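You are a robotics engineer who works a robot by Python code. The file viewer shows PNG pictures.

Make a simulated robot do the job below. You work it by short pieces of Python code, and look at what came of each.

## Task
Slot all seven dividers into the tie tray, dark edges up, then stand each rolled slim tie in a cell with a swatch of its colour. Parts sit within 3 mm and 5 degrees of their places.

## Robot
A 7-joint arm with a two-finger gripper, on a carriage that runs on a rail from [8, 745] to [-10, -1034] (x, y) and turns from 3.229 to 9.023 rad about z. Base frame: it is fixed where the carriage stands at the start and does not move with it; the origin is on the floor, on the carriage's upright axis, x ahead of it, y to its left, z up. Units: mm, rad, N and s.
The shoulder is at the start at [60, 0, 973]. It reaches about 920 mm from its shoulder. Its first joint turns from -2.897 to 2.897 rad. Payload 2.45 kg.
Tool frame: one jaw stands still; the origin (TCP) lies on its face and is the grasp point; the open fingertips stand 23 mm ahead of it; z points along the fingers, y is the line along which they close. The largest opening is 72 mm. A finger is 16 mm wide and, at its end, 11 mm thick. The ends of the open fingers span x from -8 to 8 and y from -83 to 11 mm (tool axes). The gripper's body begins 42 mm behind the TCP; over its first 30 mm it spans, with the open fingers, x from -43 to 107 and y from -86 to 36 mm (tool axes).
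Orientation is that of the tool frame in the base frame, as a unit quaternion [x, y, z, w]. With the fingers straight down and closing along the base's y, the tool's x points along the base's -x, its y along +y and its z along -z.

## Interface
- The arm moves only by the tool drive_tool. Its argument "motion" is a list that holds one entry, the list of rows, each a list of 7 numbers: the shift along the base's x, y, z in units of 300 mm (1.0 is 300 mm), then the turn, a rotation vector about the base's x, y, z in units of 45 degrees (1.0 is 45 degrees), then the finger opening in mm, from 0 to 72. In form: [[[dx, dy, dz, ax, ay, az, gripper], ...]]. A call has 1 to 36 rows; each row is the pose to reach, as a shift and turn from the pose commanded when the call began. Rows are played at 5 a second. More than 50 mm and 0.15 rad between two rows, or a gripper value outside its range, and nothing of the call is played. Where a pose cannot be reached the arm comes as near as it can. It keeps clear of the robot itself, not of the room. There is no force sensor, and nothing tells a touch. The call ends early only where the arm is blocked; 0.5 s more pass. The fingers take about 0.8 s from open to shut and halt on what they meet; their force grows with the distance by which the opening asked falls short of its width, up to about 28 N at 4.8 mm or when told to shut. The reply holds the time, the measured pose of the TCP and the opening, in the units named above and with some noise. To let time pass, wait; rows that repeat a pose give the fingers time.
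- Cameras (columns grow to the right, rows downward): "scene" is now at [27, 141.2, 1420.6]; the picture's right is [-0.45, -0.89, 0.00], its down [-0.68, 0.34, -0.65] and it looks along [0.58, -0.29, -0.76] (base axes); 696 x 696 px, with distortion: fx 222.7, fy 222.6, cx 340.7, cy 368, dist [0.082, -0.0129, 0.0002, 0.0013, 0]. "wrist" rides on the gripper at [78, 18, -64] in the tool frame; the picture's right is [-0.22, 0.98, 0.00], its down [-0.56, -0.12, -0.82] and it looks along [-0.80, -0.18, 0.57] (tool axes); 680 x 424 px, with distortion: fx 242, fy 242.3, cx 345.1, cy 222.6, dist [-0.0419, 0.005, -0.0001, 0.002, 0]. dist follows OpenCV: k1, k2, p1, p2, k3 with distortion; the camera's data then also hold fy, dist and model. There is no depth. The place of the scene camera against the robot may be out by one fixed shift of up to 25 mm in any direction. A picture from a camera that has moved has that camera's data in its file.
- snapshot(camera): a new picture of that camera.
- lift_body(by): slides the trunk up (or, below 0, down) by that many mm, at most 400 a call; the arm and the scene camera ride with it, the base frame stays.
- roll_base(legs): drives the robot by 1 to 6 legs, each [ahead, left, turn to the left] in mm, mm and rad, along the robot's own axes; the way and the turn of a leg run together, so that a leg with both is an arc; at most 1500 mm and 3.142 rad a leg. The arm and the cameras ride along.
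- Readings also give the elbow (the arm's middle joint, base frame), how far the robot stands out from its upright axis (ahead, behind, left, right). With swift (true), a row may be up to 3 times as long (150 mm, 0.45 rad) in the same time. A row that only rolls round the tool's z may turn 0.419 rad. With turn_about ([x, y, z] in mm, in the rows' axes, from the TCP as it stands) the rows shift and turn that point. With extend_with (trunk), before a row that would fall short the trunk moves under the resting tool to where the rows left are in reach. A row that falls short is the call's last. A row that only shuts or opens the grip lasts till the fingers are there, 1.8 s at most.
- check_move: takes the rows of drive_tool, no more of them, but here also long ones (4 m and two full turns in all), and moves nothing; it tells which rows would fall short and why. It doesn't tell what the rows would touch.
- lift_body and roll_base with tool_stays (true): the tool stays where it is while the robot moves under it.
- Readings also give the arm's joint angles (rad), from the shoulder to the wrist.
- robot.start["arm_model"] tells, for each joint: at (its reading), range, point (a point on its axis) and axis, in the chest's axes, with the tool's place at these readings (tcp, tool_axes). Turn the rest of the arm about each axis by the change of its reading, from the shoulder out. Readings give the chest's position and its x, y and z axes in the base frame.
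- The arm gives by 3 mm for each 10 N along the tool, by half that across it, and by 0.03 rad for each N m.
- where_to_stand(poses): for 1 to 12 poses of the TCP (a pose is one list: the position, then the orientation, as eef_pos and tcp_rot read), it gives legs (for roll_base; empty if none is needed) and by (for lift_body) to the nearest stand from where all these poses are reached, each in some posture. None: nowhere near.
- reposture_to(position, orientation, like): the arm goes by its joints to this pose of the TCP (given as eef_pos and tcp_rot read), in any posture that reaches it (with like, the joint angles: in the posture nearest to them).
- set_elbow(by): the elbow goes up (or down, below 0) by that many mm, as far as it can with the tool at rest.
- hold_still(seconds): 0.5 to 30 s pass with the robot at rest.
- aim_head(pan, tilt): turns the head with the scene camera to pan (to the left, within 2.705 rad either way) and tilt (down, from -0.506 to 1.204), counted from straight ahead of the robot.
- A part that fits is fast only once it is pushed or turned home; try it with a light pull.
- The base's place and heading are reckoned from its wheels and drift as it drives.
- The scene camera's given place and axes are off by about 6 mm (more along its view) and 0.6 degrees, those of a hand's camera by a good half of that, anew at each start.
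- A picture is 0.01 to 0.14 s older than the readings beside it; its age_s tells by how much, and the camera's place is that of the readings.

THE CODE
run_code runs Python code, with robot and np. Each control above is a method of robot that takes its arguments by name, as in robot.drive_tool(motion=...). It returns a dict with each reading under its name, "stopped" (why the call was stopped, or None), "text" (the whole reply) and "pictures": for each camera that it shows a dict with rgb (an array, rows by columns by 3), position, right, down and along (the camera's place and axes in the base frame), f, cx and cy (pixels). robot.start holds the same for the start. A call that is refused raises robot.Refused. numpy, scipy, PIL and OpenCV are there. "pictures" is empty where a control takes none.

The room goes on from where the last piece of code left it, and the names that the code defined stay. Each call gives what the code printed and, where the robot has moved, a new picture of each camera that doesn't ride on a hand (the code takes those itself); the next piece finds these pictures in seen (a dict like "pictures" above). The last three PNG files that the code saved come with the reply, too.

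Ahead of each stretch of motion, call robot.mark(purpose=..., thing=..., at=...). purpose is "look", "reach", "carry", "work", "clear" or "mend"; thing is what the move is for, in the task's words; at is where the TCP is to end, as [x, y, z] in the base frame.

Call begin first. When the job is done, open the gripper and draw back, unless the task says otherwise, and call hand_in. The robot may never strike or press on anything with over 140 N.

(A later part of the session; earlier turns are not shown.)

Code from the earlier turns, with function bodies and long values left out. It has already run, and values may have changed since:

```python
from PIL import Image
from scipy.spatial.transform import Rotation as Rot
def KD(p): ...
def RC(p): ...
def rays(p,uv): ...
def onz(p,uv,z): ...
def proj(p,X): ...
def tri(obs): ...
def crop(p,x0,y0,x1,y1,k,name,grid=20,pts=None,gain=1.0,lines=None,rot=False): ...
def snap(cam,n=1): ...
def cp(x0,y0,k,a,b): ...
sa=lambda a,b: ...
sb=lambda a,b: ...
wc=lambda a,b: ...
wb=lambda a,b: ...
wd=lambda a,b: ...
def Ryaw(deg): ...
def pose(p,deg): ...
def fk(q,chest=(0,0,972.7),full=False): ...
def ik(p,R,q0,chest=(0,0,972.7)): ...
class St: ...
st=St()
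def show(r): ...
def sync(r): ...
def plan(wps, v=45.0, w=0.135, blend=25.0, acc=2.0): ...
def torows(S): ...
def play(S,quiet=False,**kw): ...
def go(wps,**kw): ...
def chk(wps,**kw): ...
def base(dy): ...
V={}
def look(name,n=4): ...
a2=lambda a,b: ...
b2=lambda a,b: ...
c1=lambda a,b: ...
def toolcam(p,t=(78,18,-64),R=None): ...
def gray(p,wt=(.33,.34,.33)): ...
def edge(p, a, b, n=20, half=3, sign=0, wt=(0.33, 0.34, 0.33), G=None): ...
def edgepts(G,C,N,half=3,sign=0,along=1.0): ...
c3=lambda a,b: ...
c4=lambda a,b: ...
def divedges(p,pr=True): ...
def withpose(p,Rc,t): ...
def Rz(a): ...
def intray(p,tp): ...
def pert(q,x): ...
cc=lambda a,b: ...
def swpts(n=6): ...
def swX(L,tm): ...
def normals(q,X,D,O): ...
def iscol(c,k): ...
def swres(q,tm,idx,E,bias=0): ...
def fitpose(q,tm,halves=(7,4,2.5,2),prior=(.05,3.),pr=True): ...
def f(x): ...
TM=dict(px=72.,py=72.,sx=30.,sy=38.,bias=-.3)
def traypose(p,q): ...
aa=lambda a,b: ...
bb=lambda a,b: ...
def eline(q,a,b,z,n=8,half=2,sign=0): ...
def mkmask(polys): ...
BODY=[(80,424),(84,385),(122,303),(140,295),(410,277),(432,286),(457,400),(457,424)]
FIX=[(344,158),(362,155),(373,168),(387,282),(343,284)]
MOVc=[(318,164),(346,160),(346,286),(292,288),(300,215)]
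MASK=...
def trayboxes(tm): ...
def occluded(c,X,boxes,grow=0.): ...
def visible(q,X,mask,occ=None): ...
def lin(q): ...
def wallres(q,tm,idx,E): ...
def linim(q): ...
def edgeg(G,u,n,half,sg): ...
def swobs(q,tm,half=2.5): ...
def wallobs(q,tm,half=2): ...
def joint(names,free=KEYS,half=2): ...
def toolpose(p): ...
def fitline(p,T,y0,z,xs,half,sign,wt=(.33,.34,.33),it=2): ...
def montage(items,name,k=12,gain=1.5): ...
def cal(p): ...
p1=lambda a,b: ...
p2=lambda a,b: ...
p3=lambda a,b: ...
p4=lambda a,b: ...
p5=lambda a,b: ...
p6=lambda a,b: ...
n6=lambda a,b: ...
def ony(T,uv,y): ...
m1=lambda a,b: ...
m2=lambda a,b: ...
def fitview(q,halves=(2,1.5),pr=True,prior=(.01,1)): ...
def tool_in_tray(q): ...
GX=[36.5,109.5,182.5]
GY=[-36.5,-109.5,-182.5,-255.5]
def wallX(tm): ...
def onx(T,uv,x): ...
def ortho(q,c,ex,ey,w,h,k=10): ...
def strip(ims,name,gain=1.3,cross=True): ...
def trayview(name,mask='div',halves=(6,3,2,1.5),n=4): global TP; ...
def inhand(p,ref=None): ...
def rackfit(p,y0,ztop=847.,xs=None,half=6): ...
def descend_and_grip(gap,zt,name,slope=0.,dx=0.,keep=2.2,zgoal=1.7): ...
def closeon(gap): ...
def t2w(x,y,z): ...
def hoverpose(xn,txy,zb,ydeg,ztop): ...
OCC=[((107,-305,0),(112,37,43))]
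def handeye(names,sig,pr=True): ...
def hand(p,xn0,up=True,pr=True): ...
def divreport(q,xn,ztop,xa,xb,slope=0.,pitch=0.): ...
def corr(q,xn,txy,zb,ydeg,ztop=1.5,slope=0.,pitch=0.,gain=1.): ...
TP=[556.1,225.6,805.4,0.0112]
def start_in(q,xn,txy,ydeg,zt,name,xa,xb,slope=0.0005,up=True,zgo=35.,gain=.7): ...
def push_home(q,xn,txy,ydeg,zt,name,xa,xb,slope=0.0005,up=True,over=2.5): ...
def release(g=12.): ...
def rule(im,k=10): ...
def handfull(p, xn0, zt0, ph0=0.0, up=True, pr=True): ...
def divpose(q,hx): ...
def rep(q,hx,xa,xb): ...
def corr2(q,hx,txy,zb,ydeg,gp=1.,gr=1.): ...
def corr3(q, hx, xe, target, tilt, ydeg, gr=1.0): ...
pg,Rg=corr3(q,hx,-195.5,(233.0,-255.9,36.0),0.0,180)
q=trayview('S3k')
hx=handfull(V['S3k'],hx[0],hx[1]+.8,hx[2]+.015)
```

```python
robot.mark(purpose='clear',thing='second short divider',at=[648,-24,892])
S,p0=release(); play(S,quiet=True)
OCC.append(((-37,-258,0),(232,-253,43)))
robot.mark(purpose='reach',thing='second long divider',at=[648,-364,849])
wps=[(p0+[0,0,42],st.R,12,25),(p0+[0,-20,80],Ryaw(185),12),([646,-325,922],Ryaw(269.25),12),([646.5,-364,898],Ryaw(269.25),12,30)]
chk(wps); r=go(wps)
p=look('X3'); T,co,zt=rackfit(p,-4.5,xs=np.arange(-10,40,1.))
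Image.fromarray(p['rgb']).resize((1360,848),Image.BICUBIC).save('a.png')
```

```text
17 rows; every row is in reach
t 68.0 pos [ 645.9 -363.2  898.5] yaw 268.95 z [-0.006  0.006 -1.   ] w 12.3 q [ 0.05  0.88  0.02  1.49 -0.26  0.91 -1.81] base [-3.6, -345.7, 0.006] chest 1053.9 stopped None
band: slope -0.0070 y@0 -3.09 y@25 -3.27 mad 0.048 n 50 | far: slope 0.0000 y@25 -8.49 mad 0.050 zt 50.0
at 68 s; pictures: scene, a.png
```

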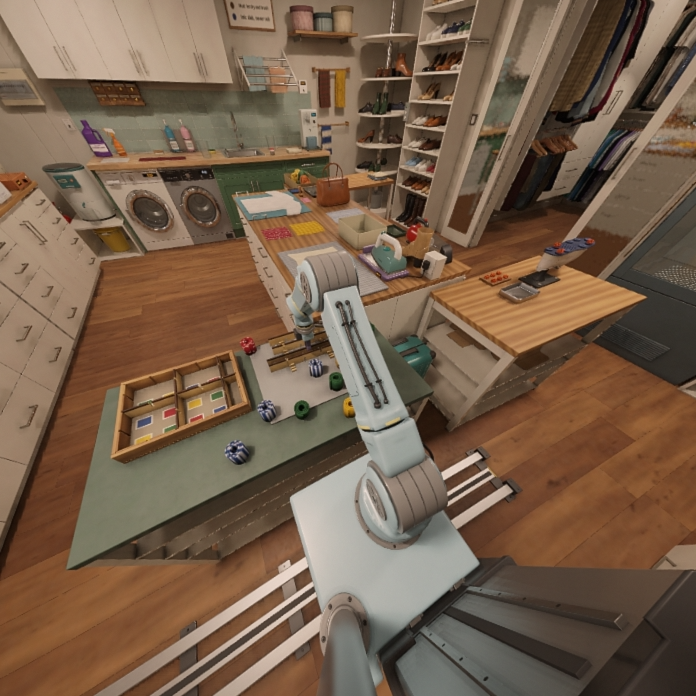

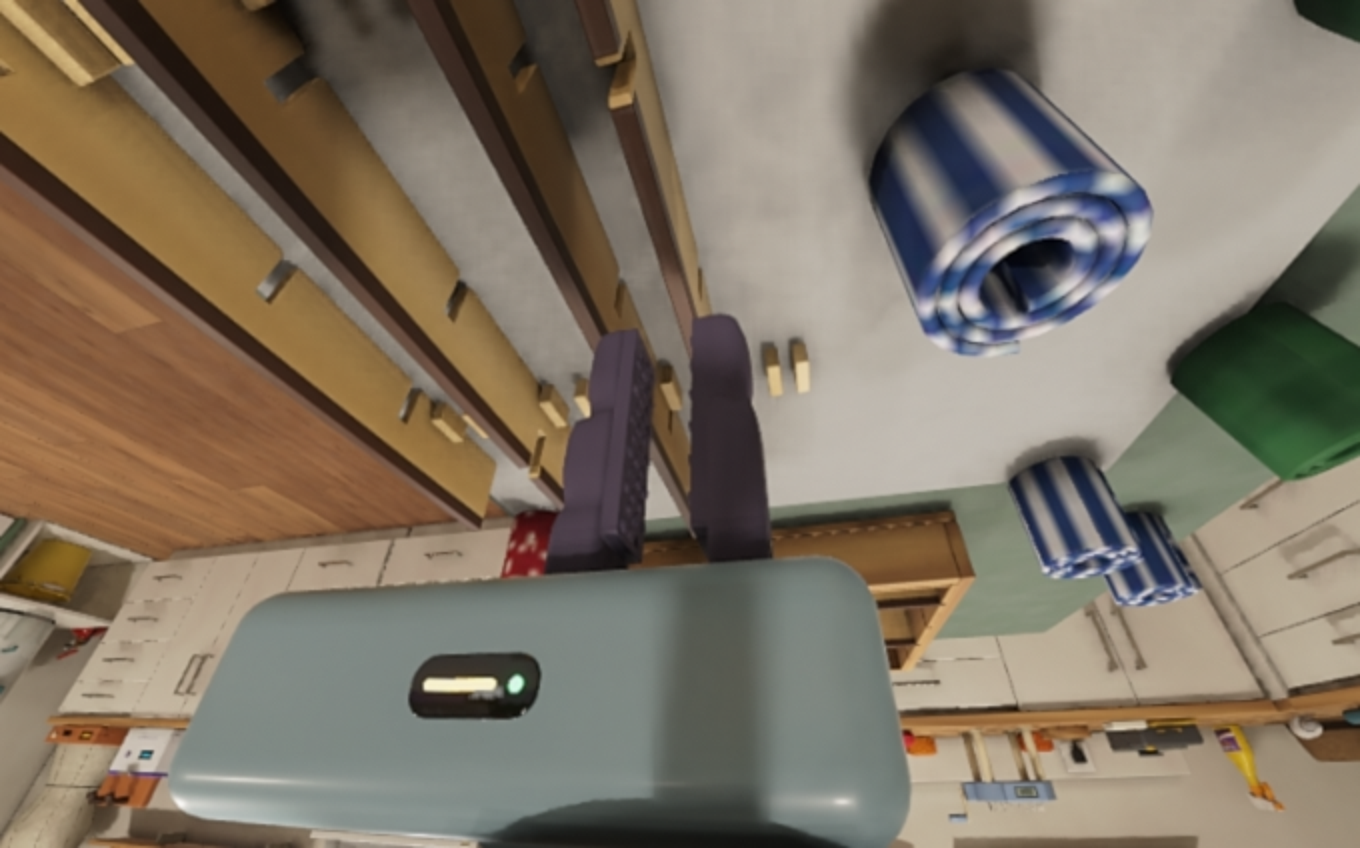

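```python
co,z=descend_and_grip(3.1,zt,'L2',slope=-0.004,keep=2.6,zgoal=-7)
gap=-np.polyval(co,20)
if 0.5<gap<4.5:
    closeon(gap); p=look('L2b'); hx=handfull(p,49,z)
crop(V['L2b'],230,0,410,290,4,'b.png',10,gain=1.4)
```

```text
t 69.3 pos [ 647.7 -366.3  839.9] yaw 269.35 z [-0.006  0.006 -1.   ] w 12.3 q [ 0.06  0.98  0.03  1.48 -0.24  0.8  -1.78] base [-3.6, -345.7, 0.006] chest 1053.9 stopped None
band: slope 0.0005 y@0 -0.03 y@25 -0.02 mad 0.019 n 40 | far: slope -0.0011 y@25 -5.35 mad 0.054 zt -8.5
Traceback (most recent call last):
  File "code62", line 6, in <module>
    crop(V['L2b'],230,0,410,290,4,'b.png',10,gain=1.4)
         ~^^^^^^^
KeyError: 'L2b'
at 69 s; pictures: scene
```

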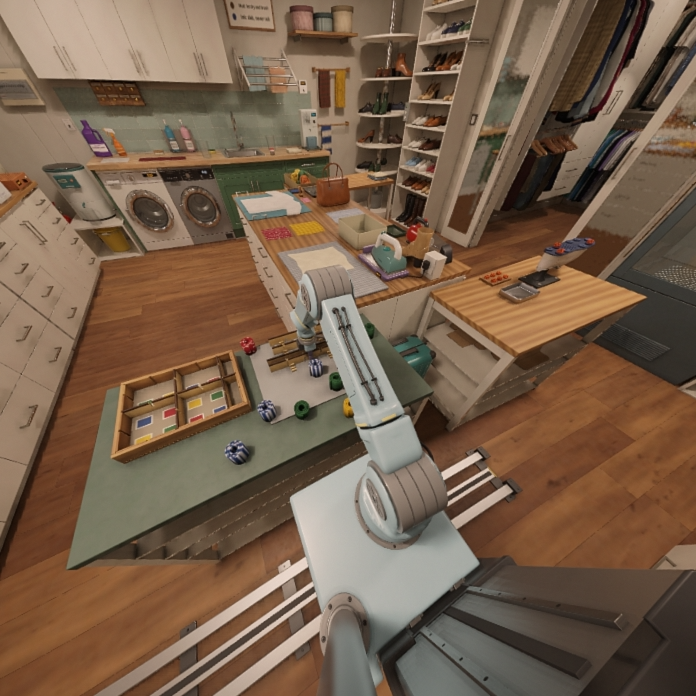

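```python
closeon(0.3); p=look('L2b'); hx=handfull(p,47,-8)
crop(V['L2a'],230,0,410,290,4,'a.png',10,gain=1.4)
crop(V['L2b'],230,0,410,290,4,'b.png',10,gain=1.4)
```

```text
t 70.5 pos [ 647.7 -366.1  840. ] yaw 269.35 z [-0.003  0.006 -1.   ] w 4.9 q [ 0.06  0.98  0.03  1.48 -0.24  0.8  -1.78] base [-3.6, -345.7, 0.006] chest 1053.9 stopped None
xn 48.32 zt -7.39 pitch -0.0025 [('band', 0.01), ('far', 0.1), ('n+', -0.08), ('n-', -0.09), ('floor', -0.2)]
at 71 s; pictures: scene, a.png, b.png
```

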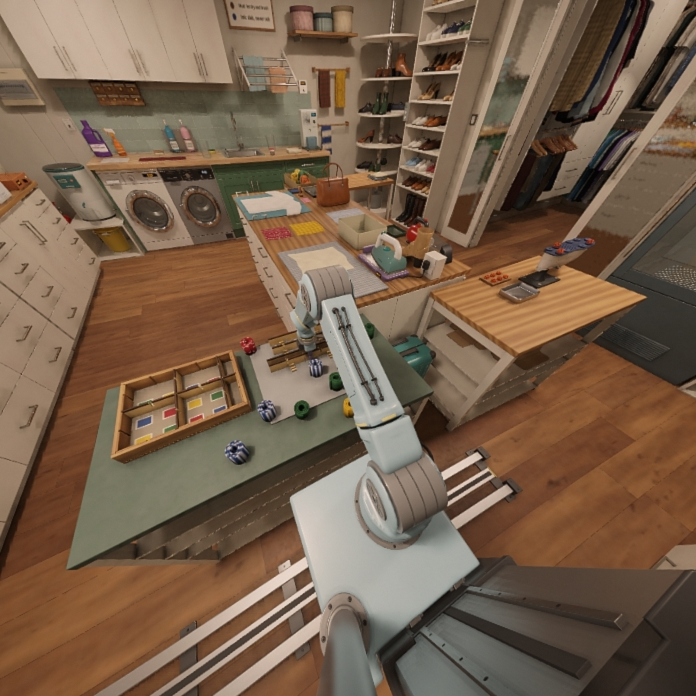

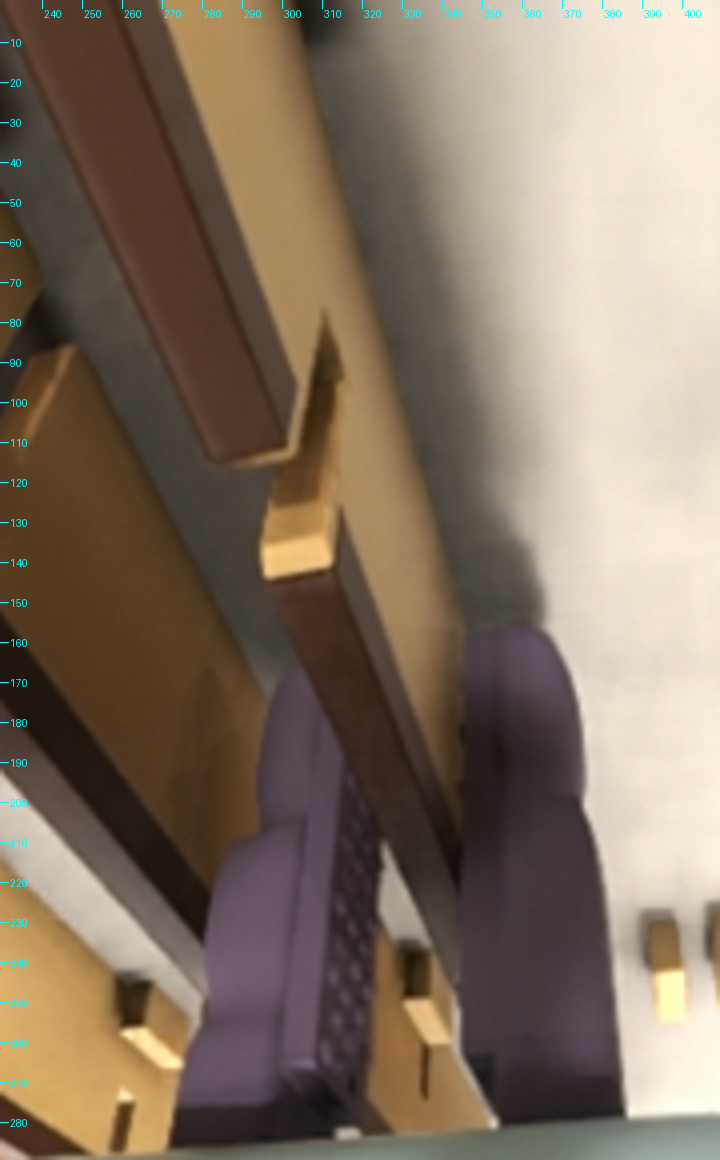

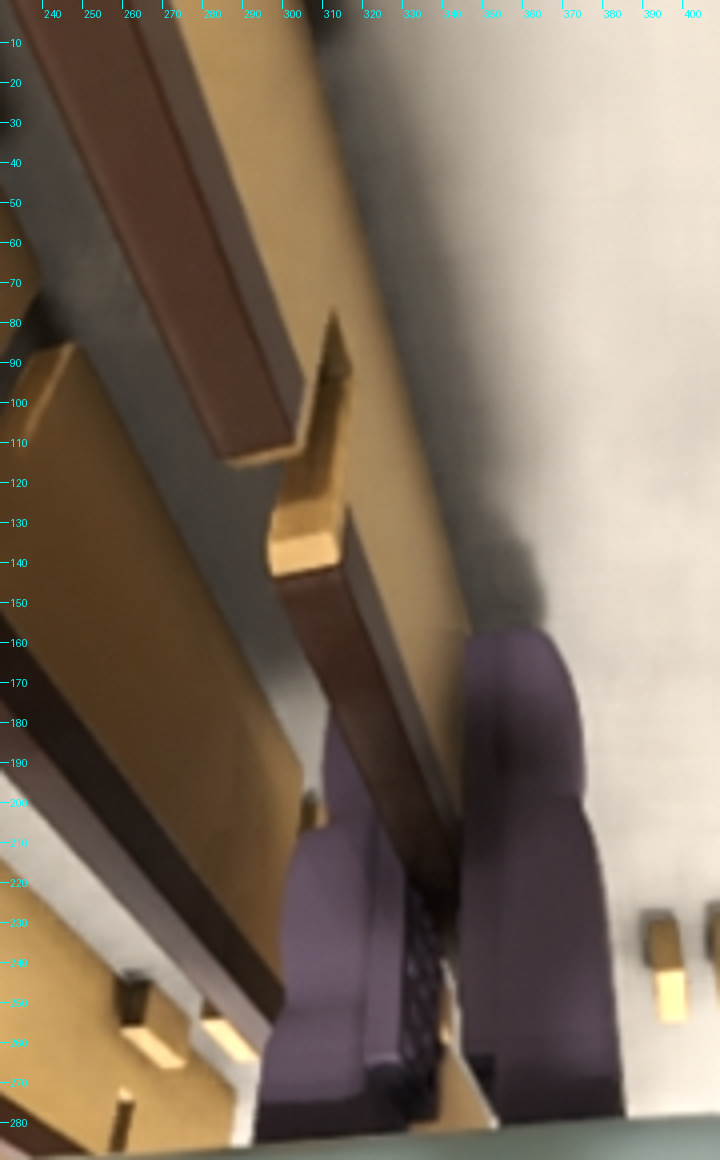

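```python
MASK['div']=mkmask([BODY,FIX,MOVc,[(228,0),(314,0),(352,160),(304,175)]])
YM=-2.15
def divpose(q,hx):
    pt,Rt=tool_in_tray(q); Rd=Rot.from_rotvec([0,-hx[2],0]).as_matrix()
    return pt+Rt@np.array([hx[0]+.4,YM,hx[1]]),Rt@Rd
def corr2(q,hx,txy,zb,ydeg,gp=1.,gr=1.):
    pt,Rt=tool_in_tray(q); Rd=Rot.from_rotvec([0,-hx[2],0]).as_matrix(); Rg=Ryaw(ydeg)@Rd.T
    l0=np.array([hx[0]+.4,YM,hx[1]])+Rd@[-hx[0],0,43]
    dr=Rot.from_matrix(Rg@Rt.T).as_rotvec(); c0=pt+Rt@l0; g0=np.array([txy[0],txy[1],zb])-Ryaw(ydeg)@[hx[0],0,0]
    e0=(g0-c0)*[gp,gp,1]; dR=Rot.from_rotvec(dr*gr).as_matrix(); dp=e0-(dR@Rt@l0-Rt@l0); W=Rz(TP[3])
    print('err',(g0-c0).round(2),'turn mrad',(dr*1e3).round(1))
    return st.p+W@dp, Rot.from_rotvec(W@dr*gr).as_matrix()@st.R
TP=[557.0,226.0,805.1,0.0108]
robot.mark(purpose='carry',thing='second long divider',at=[593,92,841])
p0=st.p.copy(); ph,Rh=hoverpose(hx[0],(36.5,-182.5),52,270,hx[1])
wps=[(p0+[0,0,30],st.R,0,20),(p0+[-3,10,88],st.R,0,40),(ph+[3,-30,38],Rh,0),(ph+[0,0,16],Rh,0,35),(ph,Rh,0,16)]
chk(wps); r=go(wps)
q=trayview('L2c'); hx=handfull(V['L2c'],*hx); o,R=rep(q,hx,122.5,-219.5)
crop(q,0,0,680,320,2,'a.png',0,pts=np.r_[q['wobs'][1],q['obs'][1]])
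strip([ortho(q,(x,GY[1]-2.5,25),(1,0,0),(0,0,1),24,56) for x in (GX[0],GX[1],GX[2])]+[ortho(q,(GX[1]-2.5,y,25),(0,-1,0),(0,0,1),24,56) for y in (GY[2],GY[0])]+[ortho(q,(TM['xn']+.3,GY[2],25),(0,-1,0),(0,0,1),24,56)],'b.png',1.4)
```

```text
17 rows; every row is in reach
t 74.4 pos [592.9  91.5 892.1] yaw 270.49 z [-0.003  0.003 -1.   ] w 4.9 q [-0.68  1.14 -0.    0.9  -0.35  1.29 -1.26] base [-3.6, -345.7, 0.006] chest 1053.5 stopped None
n 79 184 mad 0.074 dx [ 1.29 -0.88  0.54] dr [ 1.3  0.9 -0.9] sd [0.07 0.06 0.06] [0.23 0.31 0.22]
tray at [555.6 226.7 804.3] [-1.3 -0.9 11.7]
xn 48.27 zt -7.30 pitch -0.0033 [('band', 0.02), ('far', 0.07), ('n+', -0.05), ('n-', -0.08), ('floor', 0.34)]
notch top [  37.66 -186.32   93.1 ] ends bottom [  36.69 -308.86   50.23] [38.68 33.13 49.86] div x [-0.0058 -1.      0.0011] z [-0.0059 -0.0011 -1.    ]
at 74 s; pictures: scene, a.png, b.png
```

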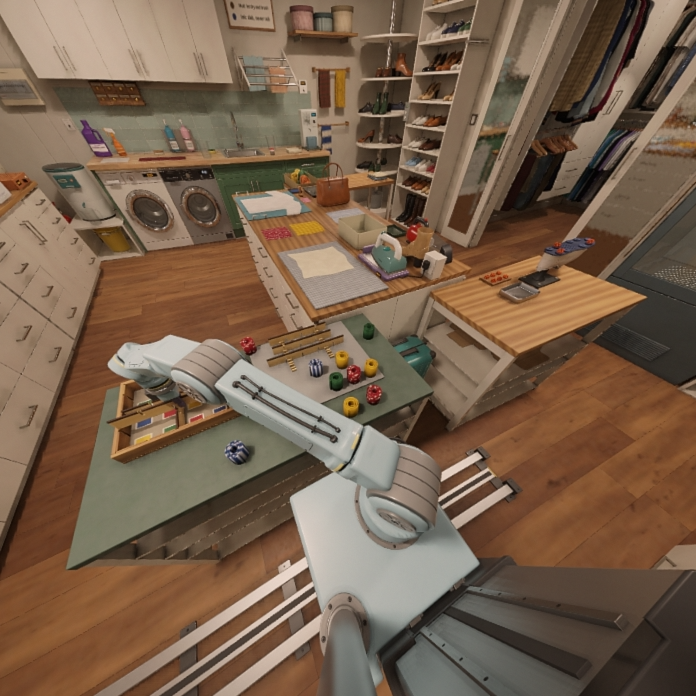

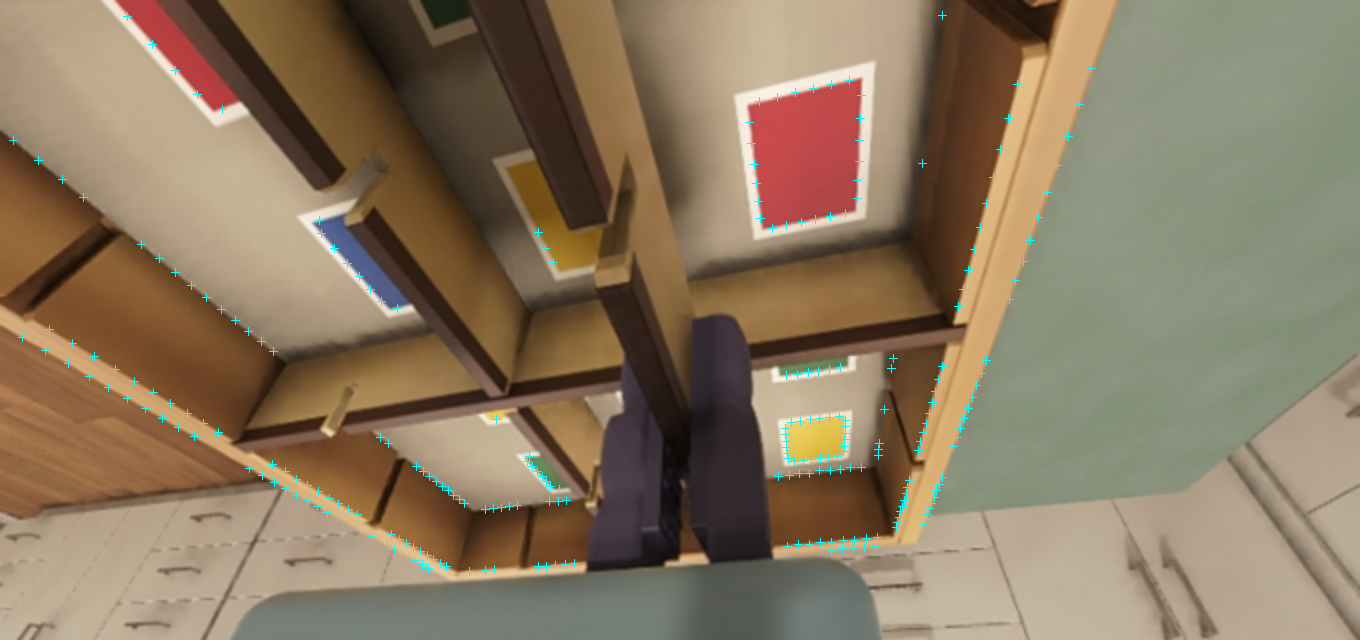

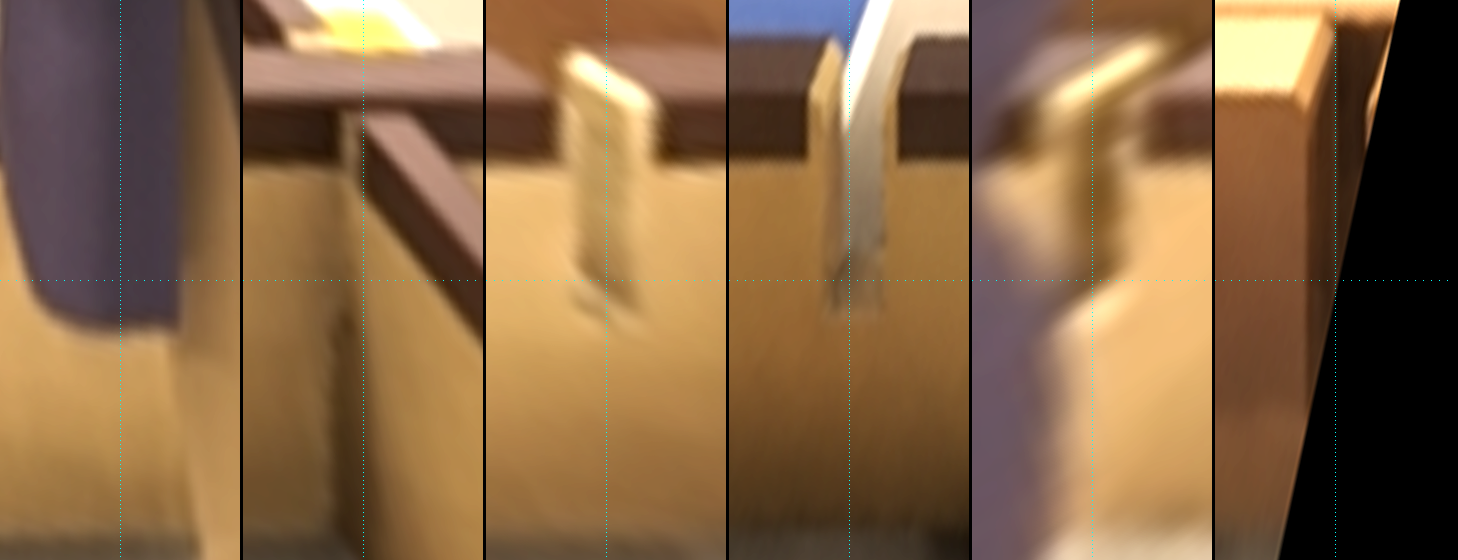

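```python
hx[2]=-0.004
pg,Rg=corr2(q,hx,(36.5,-182.5),45.7,270,gp=.9,gr=.85)
r=go([(pg,Rg,0,2.5)],acc=1)
q=trayview('L2d'); o,R=rep(q,hx,122.5,-219.5)
```

```text
err [-1.19  3.9  -4.31] turn mrad [ 1.7 -5.9  5.8]
t 75.4 pos [592.1  93.4 889.4] yaw 270.81 z [ 0.004  0.001 -1.   ] w 4.9 q [-0.69  1.14 -0.01  0.9  -0.35  1.28 -1.26] base [-3.6, -345.7, 0.006] chest 1053.5 stopped None
n 78 178 mad 0.071 dx [-0.02 -1.97  0.6 ] dr [-0.2  2.2 -1. ] sd [0.07 0.05 0.06] [0.24 0.32 0.22]
tray at [557.1 228.  804.5] [ 0.2 -2.2 11.8]
notch top [  36.02 -182.93   90.81] ends bottom [  36.44 -305.65   48.45] [35.58 36.34 46.68] div x [ 0.0025 -1.      0.0052] z [ 0.0024 -0.0051 -1.    ]
at 75 s; pictures: scene
```

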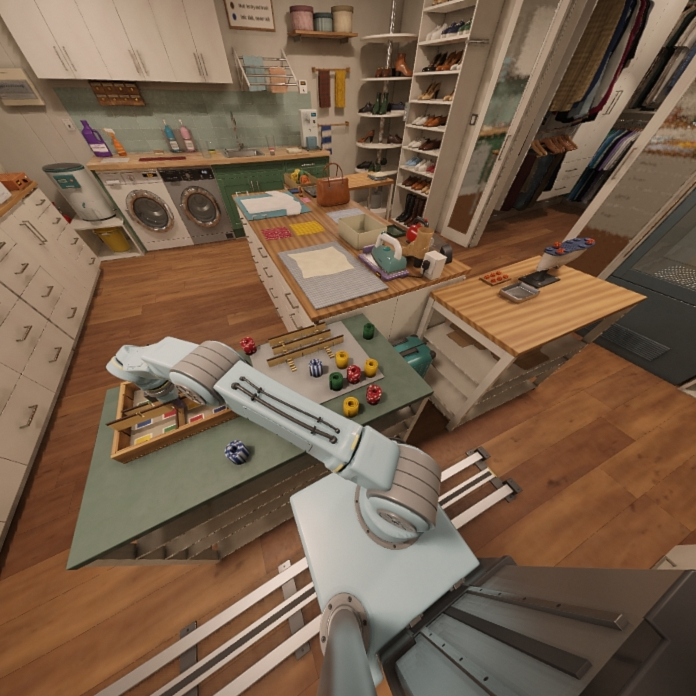

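```python
robot.mark(purpose='work',thing='second long divider',at=[593,94,841])
def centred(q,hx,txy,ydeg,xa,xb,tl=.5,ta=.45):
    o,R=divpose(q,hx); G=Ryaw(ydeg); ok=True; out=[]
    for xe in (xa,xb):
        e=G.T@(o+R@[xe,0,43]-np.array([txy[0],txy[1],0])-G@[xe,0,0]); out.append((round(e[0],2),round(e[1],2),round(-e[2],1))); ok&=abs(e[0])<ta and abs(e[1])<tl
    print('along/across/height at ends',np.array(out).tolist(),ok); return ok
pg,Rg=corr2(q,hx,(36.5,-182.5),44.8,270,gp=.85,gr=.7)
r=go([(pg,Rg,0,1.5)],acc=1)
q=trayview('L2e'); o,R=rep(q,hx,122.5,-219.5)
if centred(q,hx,(36.5,-182.5),270,122.5,-219.5):
    r=go([(st.p+[0,0,-8],st.R,0,2.7)],acc=1)
    q=trayview('L2f'); hx=handfull(V['L2f'],*hx); o,R=rep(q,hx,122.5,-219.5)
```

```text
err [ 0.49  0.65 -2.76] turn mrad [ 5.2  2.4 -2.5]
t 76.2 pos [591.6  95.  885.5] yaw 270.73 z [ 0.007  0.01  -1.   ] w 4.9 q [-0.69  1.15 -0.    0.91 -0.35  1.26 -1.25] base [-3.6, -345.7, 0.006] chest 1053.5 stopped None
n 71 164 mad 0.066 dx [ 1.1  -2.16  0.25] dr [0.2 1.8 0.2] sd [0.07 0.06 0.06] [0.24 0.32 0.22]
tray at [556.2 228.1 804.8] [-0.2 -1.8 10.6]
notch top [  36.42 -182.22   85.94] ends bottom [  36.92 -304.63   42.7 ] [36.19 37.37 43.38] div x [ 0.0021 -1.     -0.002 ] z [ 0.0054  0.002  -1.    ]
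along/across/height at ends [[-0.37, -0.42, 42.7], [-0.37, 0.31, 43.4]] True
t 77.3 pos [592.8  94.9 877.4] yaw 270.81 z [-0.002  0.013 -1.   ] w 4.9 q [-0.68  1.16  0.    0.9  -0.34  1.26 -1.25] base [-3.6, -345.7, 0.006] chest 1053.5 stopped None
n 52 153 mad 0.088 dx [ 1.61 -0.24 -0.1 ] dr [ 0.4  1.3 -0.9] sd [0.09 0.07 0.07] [0.31 0.36 0.27]
tray at [555.4 226.2 805.1] [-0.4 -1.3 11.7]
xn 48.08 zt -6.98 pitch 0.0036 [('band', -0.0), ('far', 0.22), ('n+', -0.04), ('n-', -0.05), ('floor', -1.71)]
notch top [  36.91 -182.8    77.61] ends bottom [  36.97 -304.71   32.96] [36.39 37.26 37.57] div x [ 0.0017 -0.9999 -0.0135] z [-0.0036  0.0135 -0.9999]
at 77 s; pictures: scene
```

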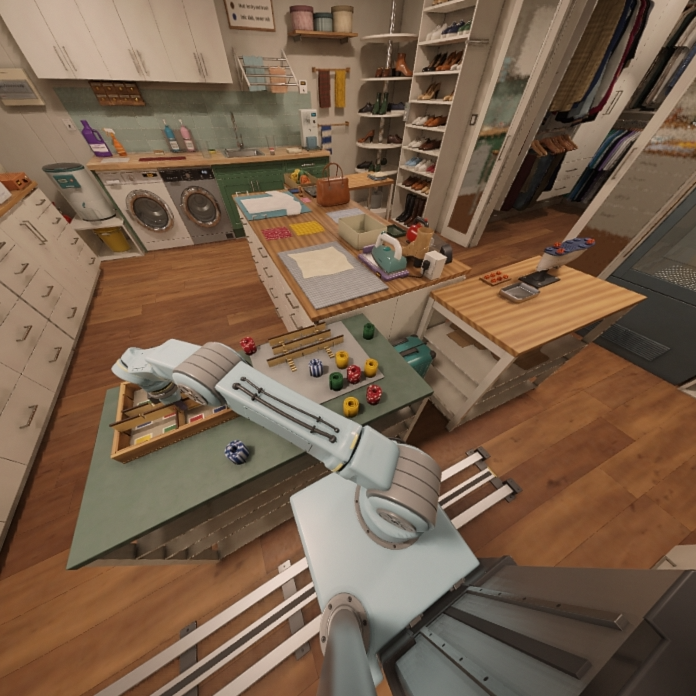

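```python
def slide_home(q,hx,txy,ydeg,xa,xb,name,fit=None):
    fit=fit or (lambda p,h:handfull(p,*h))
    pg,Rg=corr2(q,hx,txy,22,ydeg,gp=.5,gr=.4)
    r=go([(pg,Rg,0,6)],acc=1)
    q=trayview(name+'g'); hx=fit(V[name+'g'],hx); o,R=rep(q,hx,xa,xb)
    ends=[(o+R@[x,0,43])[2] for x in (xa,xb)]
    if max(ends)<29:
        pg,Rg=corr2(q,hx,txy,-4,ydeg,gp=.5,gr=.3)
        r=go([(pg,Rg,0,8)],acc=1.5)
        q=trayview(name+'h'); hx=fit(V[name+'h'],hx); o,R=rep(q,hx,xa,xb)
    Image.fromarray(q['rgb']).resize((1360,848),Image.BICUBIC).save('a.png')
    return q,hx
q,hx=slide_home(q,hx,(36.5,-182.5),270,122.5,-219.5,'L2')
```

```text
err [ -0.18  -0.28 -13.26] turn mrad [-13.5  -3.6  -1.7]
t 78.3 pos [591.9  94.5 862.7] yaw 270.81 z [ 0.007  0.004 -1.   ] w 4.9 q [-0.68  1.18  0.    0.91 -0.34  1.22 -1.24] base [-3.6, -345.7, 0.006] chest 1053.5 stopped None
n 52 133 mad 0.082 dx [ 0.88 -1.65 -0.51] dr [-0.   0.8 -0. ] sd [0.08 0.06 0.07] [0.36 0.3  0.3 ]
tray at [556.2 227.6 805.6] [ 0.  -0.8 10.8]
xn 48.13 zt -7.07 pitch 0.0026 [('band', 0.01), ('far', 0.22), ('n+', -0.05), ('n-', -0.04), ('floor', -1.65)]
notch top [  36.44 -182.79   64.16] ends bottom [  36.87 -304.92   20.11] [36.36 37.07 23.03] div x [ 0.0015 -1.     -0.0085] z [ 0.0057  0.0085 -0.9999]
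err [ -0.12  -0.08 -25.57] turn mrad [-8.5  5.7 -1.4]
t 79.5 pos [592.   95.5 841.9] yaw 270.81 z [ 0.006  0.003 -1.   ] w 4.9 q [-0.68  1.22  0.    0.9  -0.33  1.2  -1.22] base [-3.6, -345.7, 0.006] chest 1053.7 stopped None
n 46 89 mad 0.064 dx [ 0.78 -0.64 -0.39] dr [ 2.2 -0.2 -0. ] sd [0.05 0.05 0.04] [0.36 0.23 0.33]
tray at [556.2 226.4 805. ] [-2.2  0.2 10.8]
xn 48.28 zt -7.31 pitch 0.0021 [('band', 0.01), ('far', 0.09), ('n+', -0.07), ('n-', -0.11), ('floor', -1.29)]
notch top [  35.82 -182.45   42.96] ends bottom [  36.15 -304.77   -0.55] [35.66 37.23  0.87] div x [ 0.0014 -1.     -0.0041] z [ 0.0037  0.0042 -1.    ]
at 80 s; pictures: scene, a.png
```

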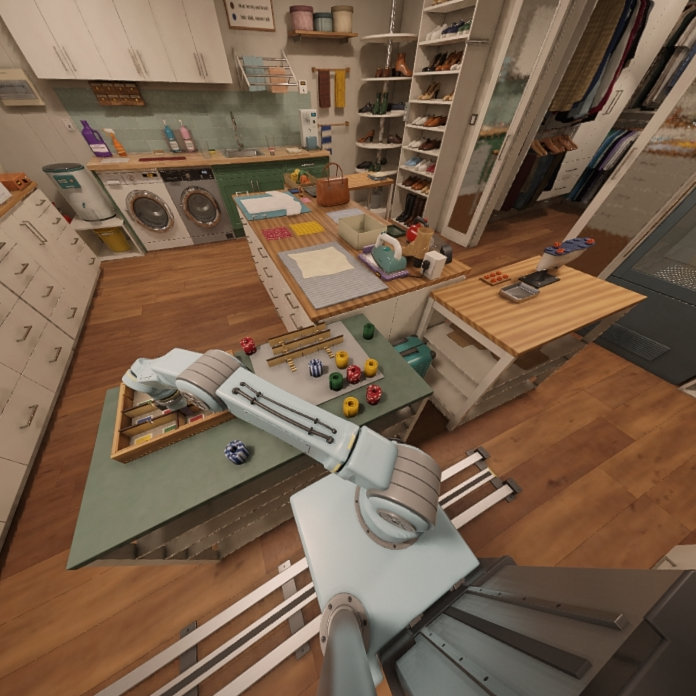

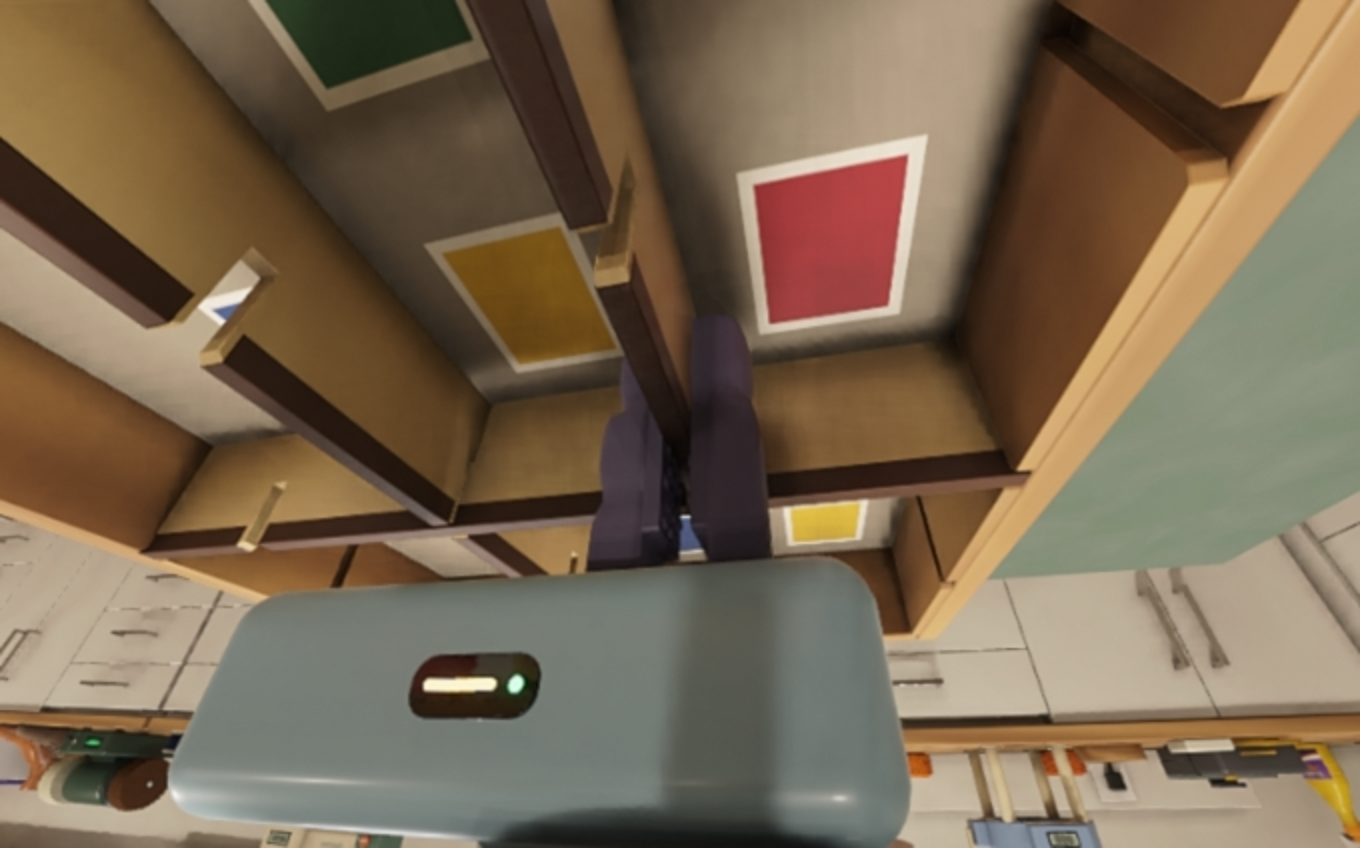

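```python
montage([(V['X2'],(395,140,435,182)),(V['X3'],(372,162,412,204)),(V['X2'],(492,124,532,166))],'a.png',k=12,gain=1.2)
crop(V['X3'],0,0,100,60,10,'b.png',10,gain=1.3)
def Rlean(yaw,th,az=0.):
    ax=np.array([np.sin(az),-np.cos(az),0]); return Rot.from_rotvec(ax*th).as_matrix()@Ryaw(yaw)
print(Rlean(90,.1)[:,2])
for yaw,x,th,z in [(89.2,804.5,.09,850),(89.2,804.5,.11,850),(89.2,804.5,.13,850),(89.2,804.5,.15,850),(89.2,799,.08,845),(89.2,798,.1,845),(89.2,801,.13,900),(269.2,794,.05,850),(269.2,794,.08,850)]:
    a=(st.p+[0,0,80],st.R,12); b=(np.array([x-40,-356,930.]),Rlean(yaw,th),12); c=(np.array([x,-356,z]),Rlean(yaw,th),12)
    w=c[0]-181.6*c[1][:,2]
    print(yaw,x,th,z,'R=%.1f'%np.linalg.norm(w-[56.4,-345.7,1053]),robot.check_move(motion=[torows([a,(b[0],Ryaw(180),12),b,c])])['text'][:300])
```

```text
[ 0.09983342  0.         -0.99500417]
89.2 804.5 0.09 850 R=732.2 would fall short: row 3, 4 (row 3: joint 7 at its end (1 is at the shoulder); short by 1.0 mm and 1.798 rad; another posture of the arm reaches the last pose; with extend_with the robot looks for a place from which the rows are in reach)
89.2 804.5 0.11 850 R=728.6 would fall short: row 3, 4 (row 3: joint 7 at its end (1 is at the shoulder); short by 1.0 mm and 1.78 rad; another posture of the arm reaches the last pose; with extend_with the robot looks for a place from which the rows are in reach)
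89.2 804.5 0.13 850 R=725.0 would fall short: row 3, 4 (row 3: joint 7 at its end (1 is at the shoulder); short by 1.0 mm and 1.728 rad; another posture of the arm reaches the last pose; with extend_with the robot looks for a place from which the rows are in reach)
89.2 804.5 0.15 850 R=721.4 would fall short: row 3, 4 (row 3: joint 7 at its end (1 is at the shoulder); short by 1.0 mm and 1.71 rad; another posture of the arm reaches the last pose; with extend_with the robot looks for a place from which the rows are in reach)
89.2 799 0.08 845 R=728.7 would fall short: row 3, 4 (row 3: joint 7 at its end (1 is at the shoulder); short by 1.0 mm and 1.78 rad; another posture of the arm reaches the last pose; with extend_with the robot looks for a place from which the rows are in reach)
89.2 798 0.1 845 R=724.1 would fall short: row 3, 4 (row 3: joint 7 at its end (1 is at the shoulder); short by 1.0 mm and 1.745 rad; another posture of the arm reaches the last pose; with extend_with the robot looks for a place from which the rows are in reach)
89.2 801 0.13 900 R=721.6 would fall short: row 3, 4 (row 3: joint 7 at its end (1 is at the shoulder); short by 0.0 mm and 1.728 rad; another posture of the arm reaches the last pose; with extend_with the robot looks for a place from which the rows are in reach)
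269.2 794 0.05 850 R=728.9 every row is in reach
269.2 794 0.08 850 R=723.5 every row is in reach
at 80 s; pictures: scene, a.png, b.png
```

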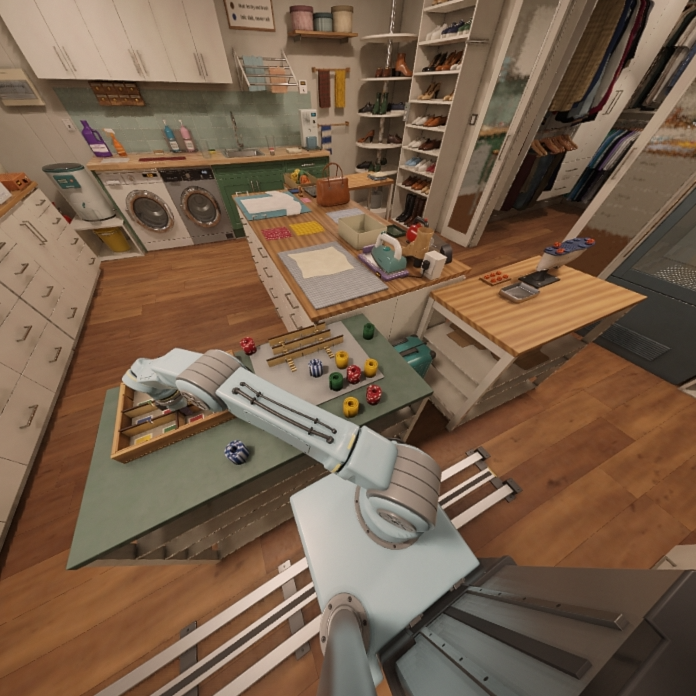

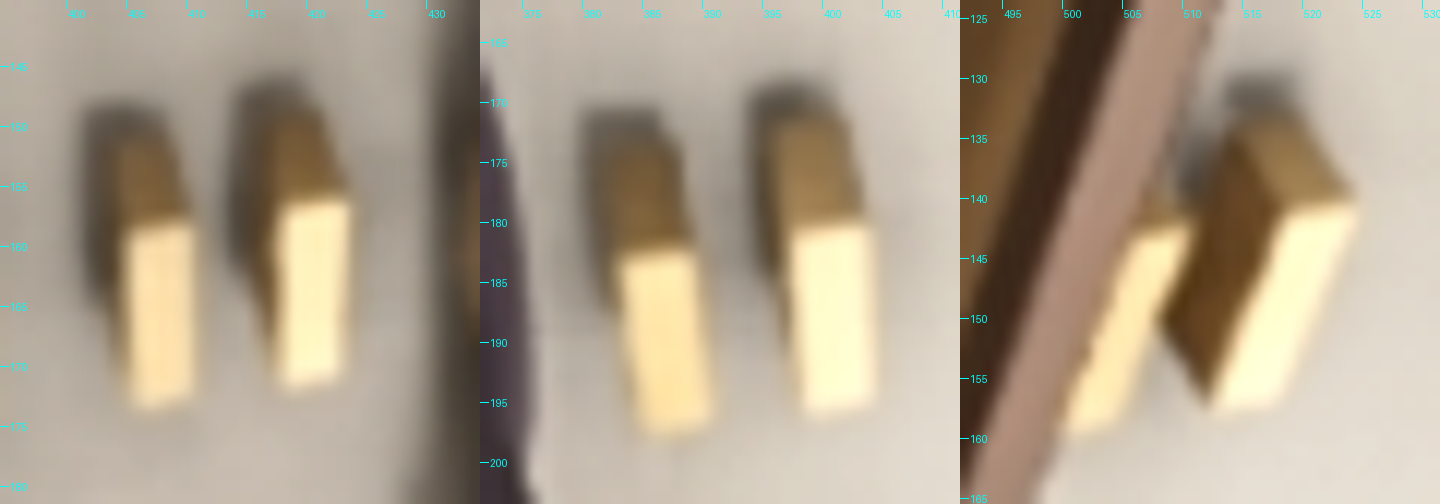

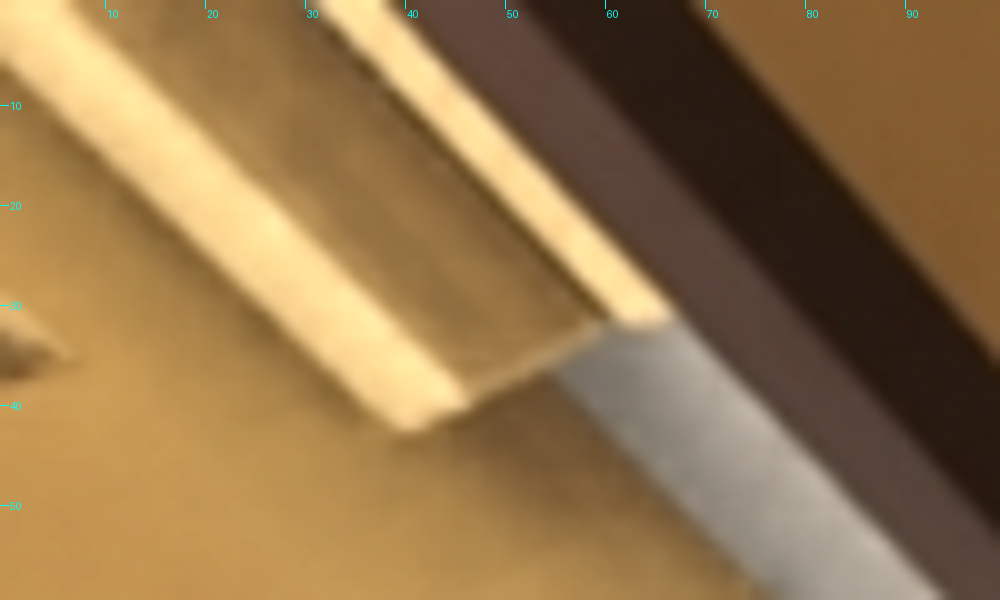

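```python
c=cal(V['X2']); k1=lambda a,b:cp(395,140,12,a,b)
for z in (812,814,816): print(z,onz(c,[k1(128,230),k1(192,222),k1(285,207),k1(350,200),k1(135,410)],z)[:,:2].round(1).tolist())
print(onz(c,[k1(118,145),k1(175,138),k1(272,115),k1(322,108)],804)[:,:2].round(1).tolist())
def torows(S):
    out=[];prev=np.zeros(3)
    for p,R,g in S:
        a=Rot.from_matrix(R@st.R.T).as_rotvec(); n=np.linalg.norm(a)
        if n>2:
            b=a*(n-2*np.pi)/n
            if np.linalg.norm(b-prev)<np.linalg.norm(a-prev): a=b
        prev=a; out.append([*map(float,(p-st.p)/300),*map(float,a/(np.pi/4)),float(g)])
    return out
for x,th in [(804.5,.10),(804.5,.12),(804.5,.14)]:
    S=plan([(st.p+[0,0,80],st.R,14),([690,-130,940],Ryaw(180),14),([x-12,-356,915],Rlean(89.2,th),14),([x,-356,848],Rlean(89.2,th),14)])
    print(x,th,len(S),robot.check_move(motion=[torows(S)])['text'][:300])
```

```text
812 [[721.1, -288.8], [715.9, -288.5], [708.5, -288.5], [703.3, -288.1], [721.2, -268.1]]
814 [[721.3, -290.6], [716.2, -290.3], [708.8, -290.3], [703.7, -289.9], [721.4, -270.2]]
816 [[721.5, -292.4], [716.5, -292.2], [709.2, -292.1], [704.1, -291.7], [721.6, -272.2]]
[[720.7, -291.0], [716.1, -290.7], [708.3, -291.3], [704.2, -291.2]]
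804.5 0.1 29 every row is in reach
804.5 0.12 29 every row is in reach
804.5 0.14 29 every row is in reach
at 80 s; pictures: scene
```

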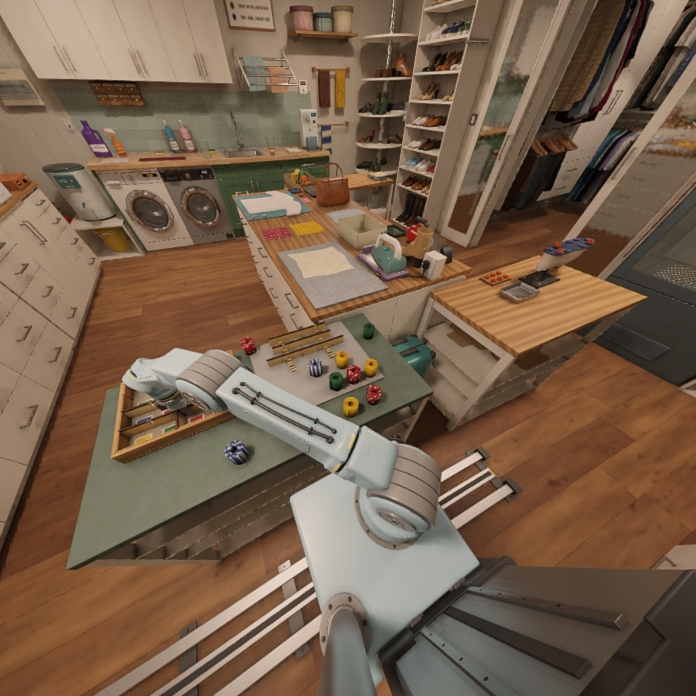

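```python
robot.mark(purpose='clear',thing='second long divider',at=[591,95,893])
S,p0=release(); play(S,quiet=True)
OCC.append(((34,-305,0),(39,37,43)))
robot.mark(purpose='reach',thing='third short divider',at=[805,-356,841])
RL=Rlean(89.25,.13)
wps=[(p0+[0,0,50],st.R,12,25),(p0+[5,-15,92],Ryaw(262),13),([690,-130,945],Ryaw(180),15),([797,-345,922],RL,16),([805.5,-356,897],RL,16,22)]
chk(wps); r=go(wps)
p=look('X4'); Image.fromarray(p['rgb']).resize((1360,848),Image.BICUBIC).save('a.png'); print(toolpose(p)[0],cal(p)['position'])
```

```text
29 rows; every row is in reach
t 86.7 pos [ 804.6 -356.4  896.7] yaw 89.19 z [ 0.126 -0.002 -0.992] w 14.9 q [-0.12  1.36 -0.68  0.5   0.26  1.49  0.96] base [-3.6, -345.7, 0.006] chest 1052.5 stopped None
[ 805.24139976 -357.24209375  896.12074727] [ 815.97633784 -274.79585308  961.96874272]
at 87 s; pictures: scene, a.png
```

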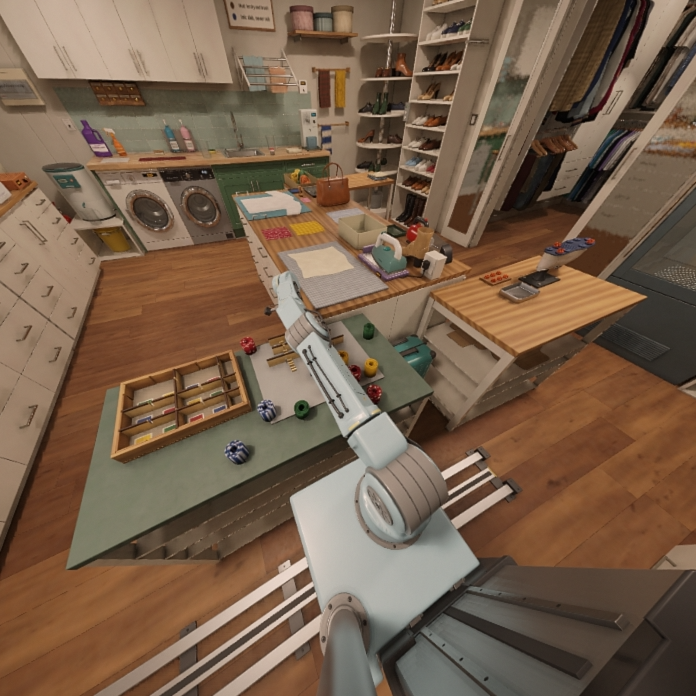

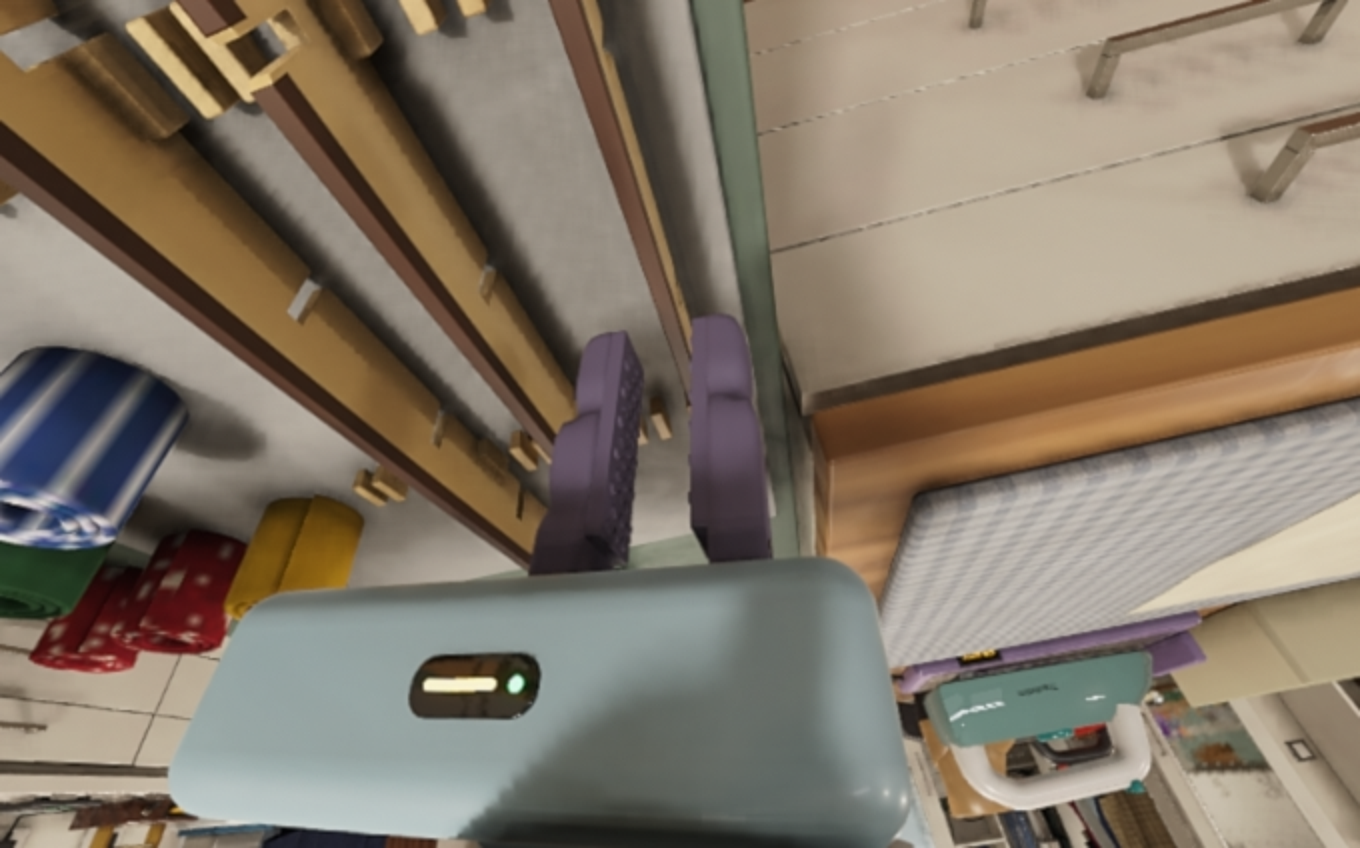

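```python
T,co,zt=rackfit(V['X4'],-3,xs=np.arange(-5,55,1.),half=3)
crop(V['X4'],265,0,360,170,7,'b.png',10,gain=1.3,pts=proj(T,[(x,np.polyval(co,x),zt+6) for x in range(-5,55,10)]))
print(ony(T,[(301.5,25)],co[1]), onz(T,[(302,22),(303.5,27)],zt+43))
```

```text
band: slope -0.0036 y@0 -1.48 y@25 -1.57 mad 0.019 n 60 | far: slope -0.0013 y@25 -6.79 mad 0.033 zt 49.1
[[52.17781819 -1.48090386 68.46285825]] [[47.97289666 -2.70971272 92.12074727]
 [45.72586664 -2.69271662 92.12074727]]
at 87 s; pictures: b.png
```

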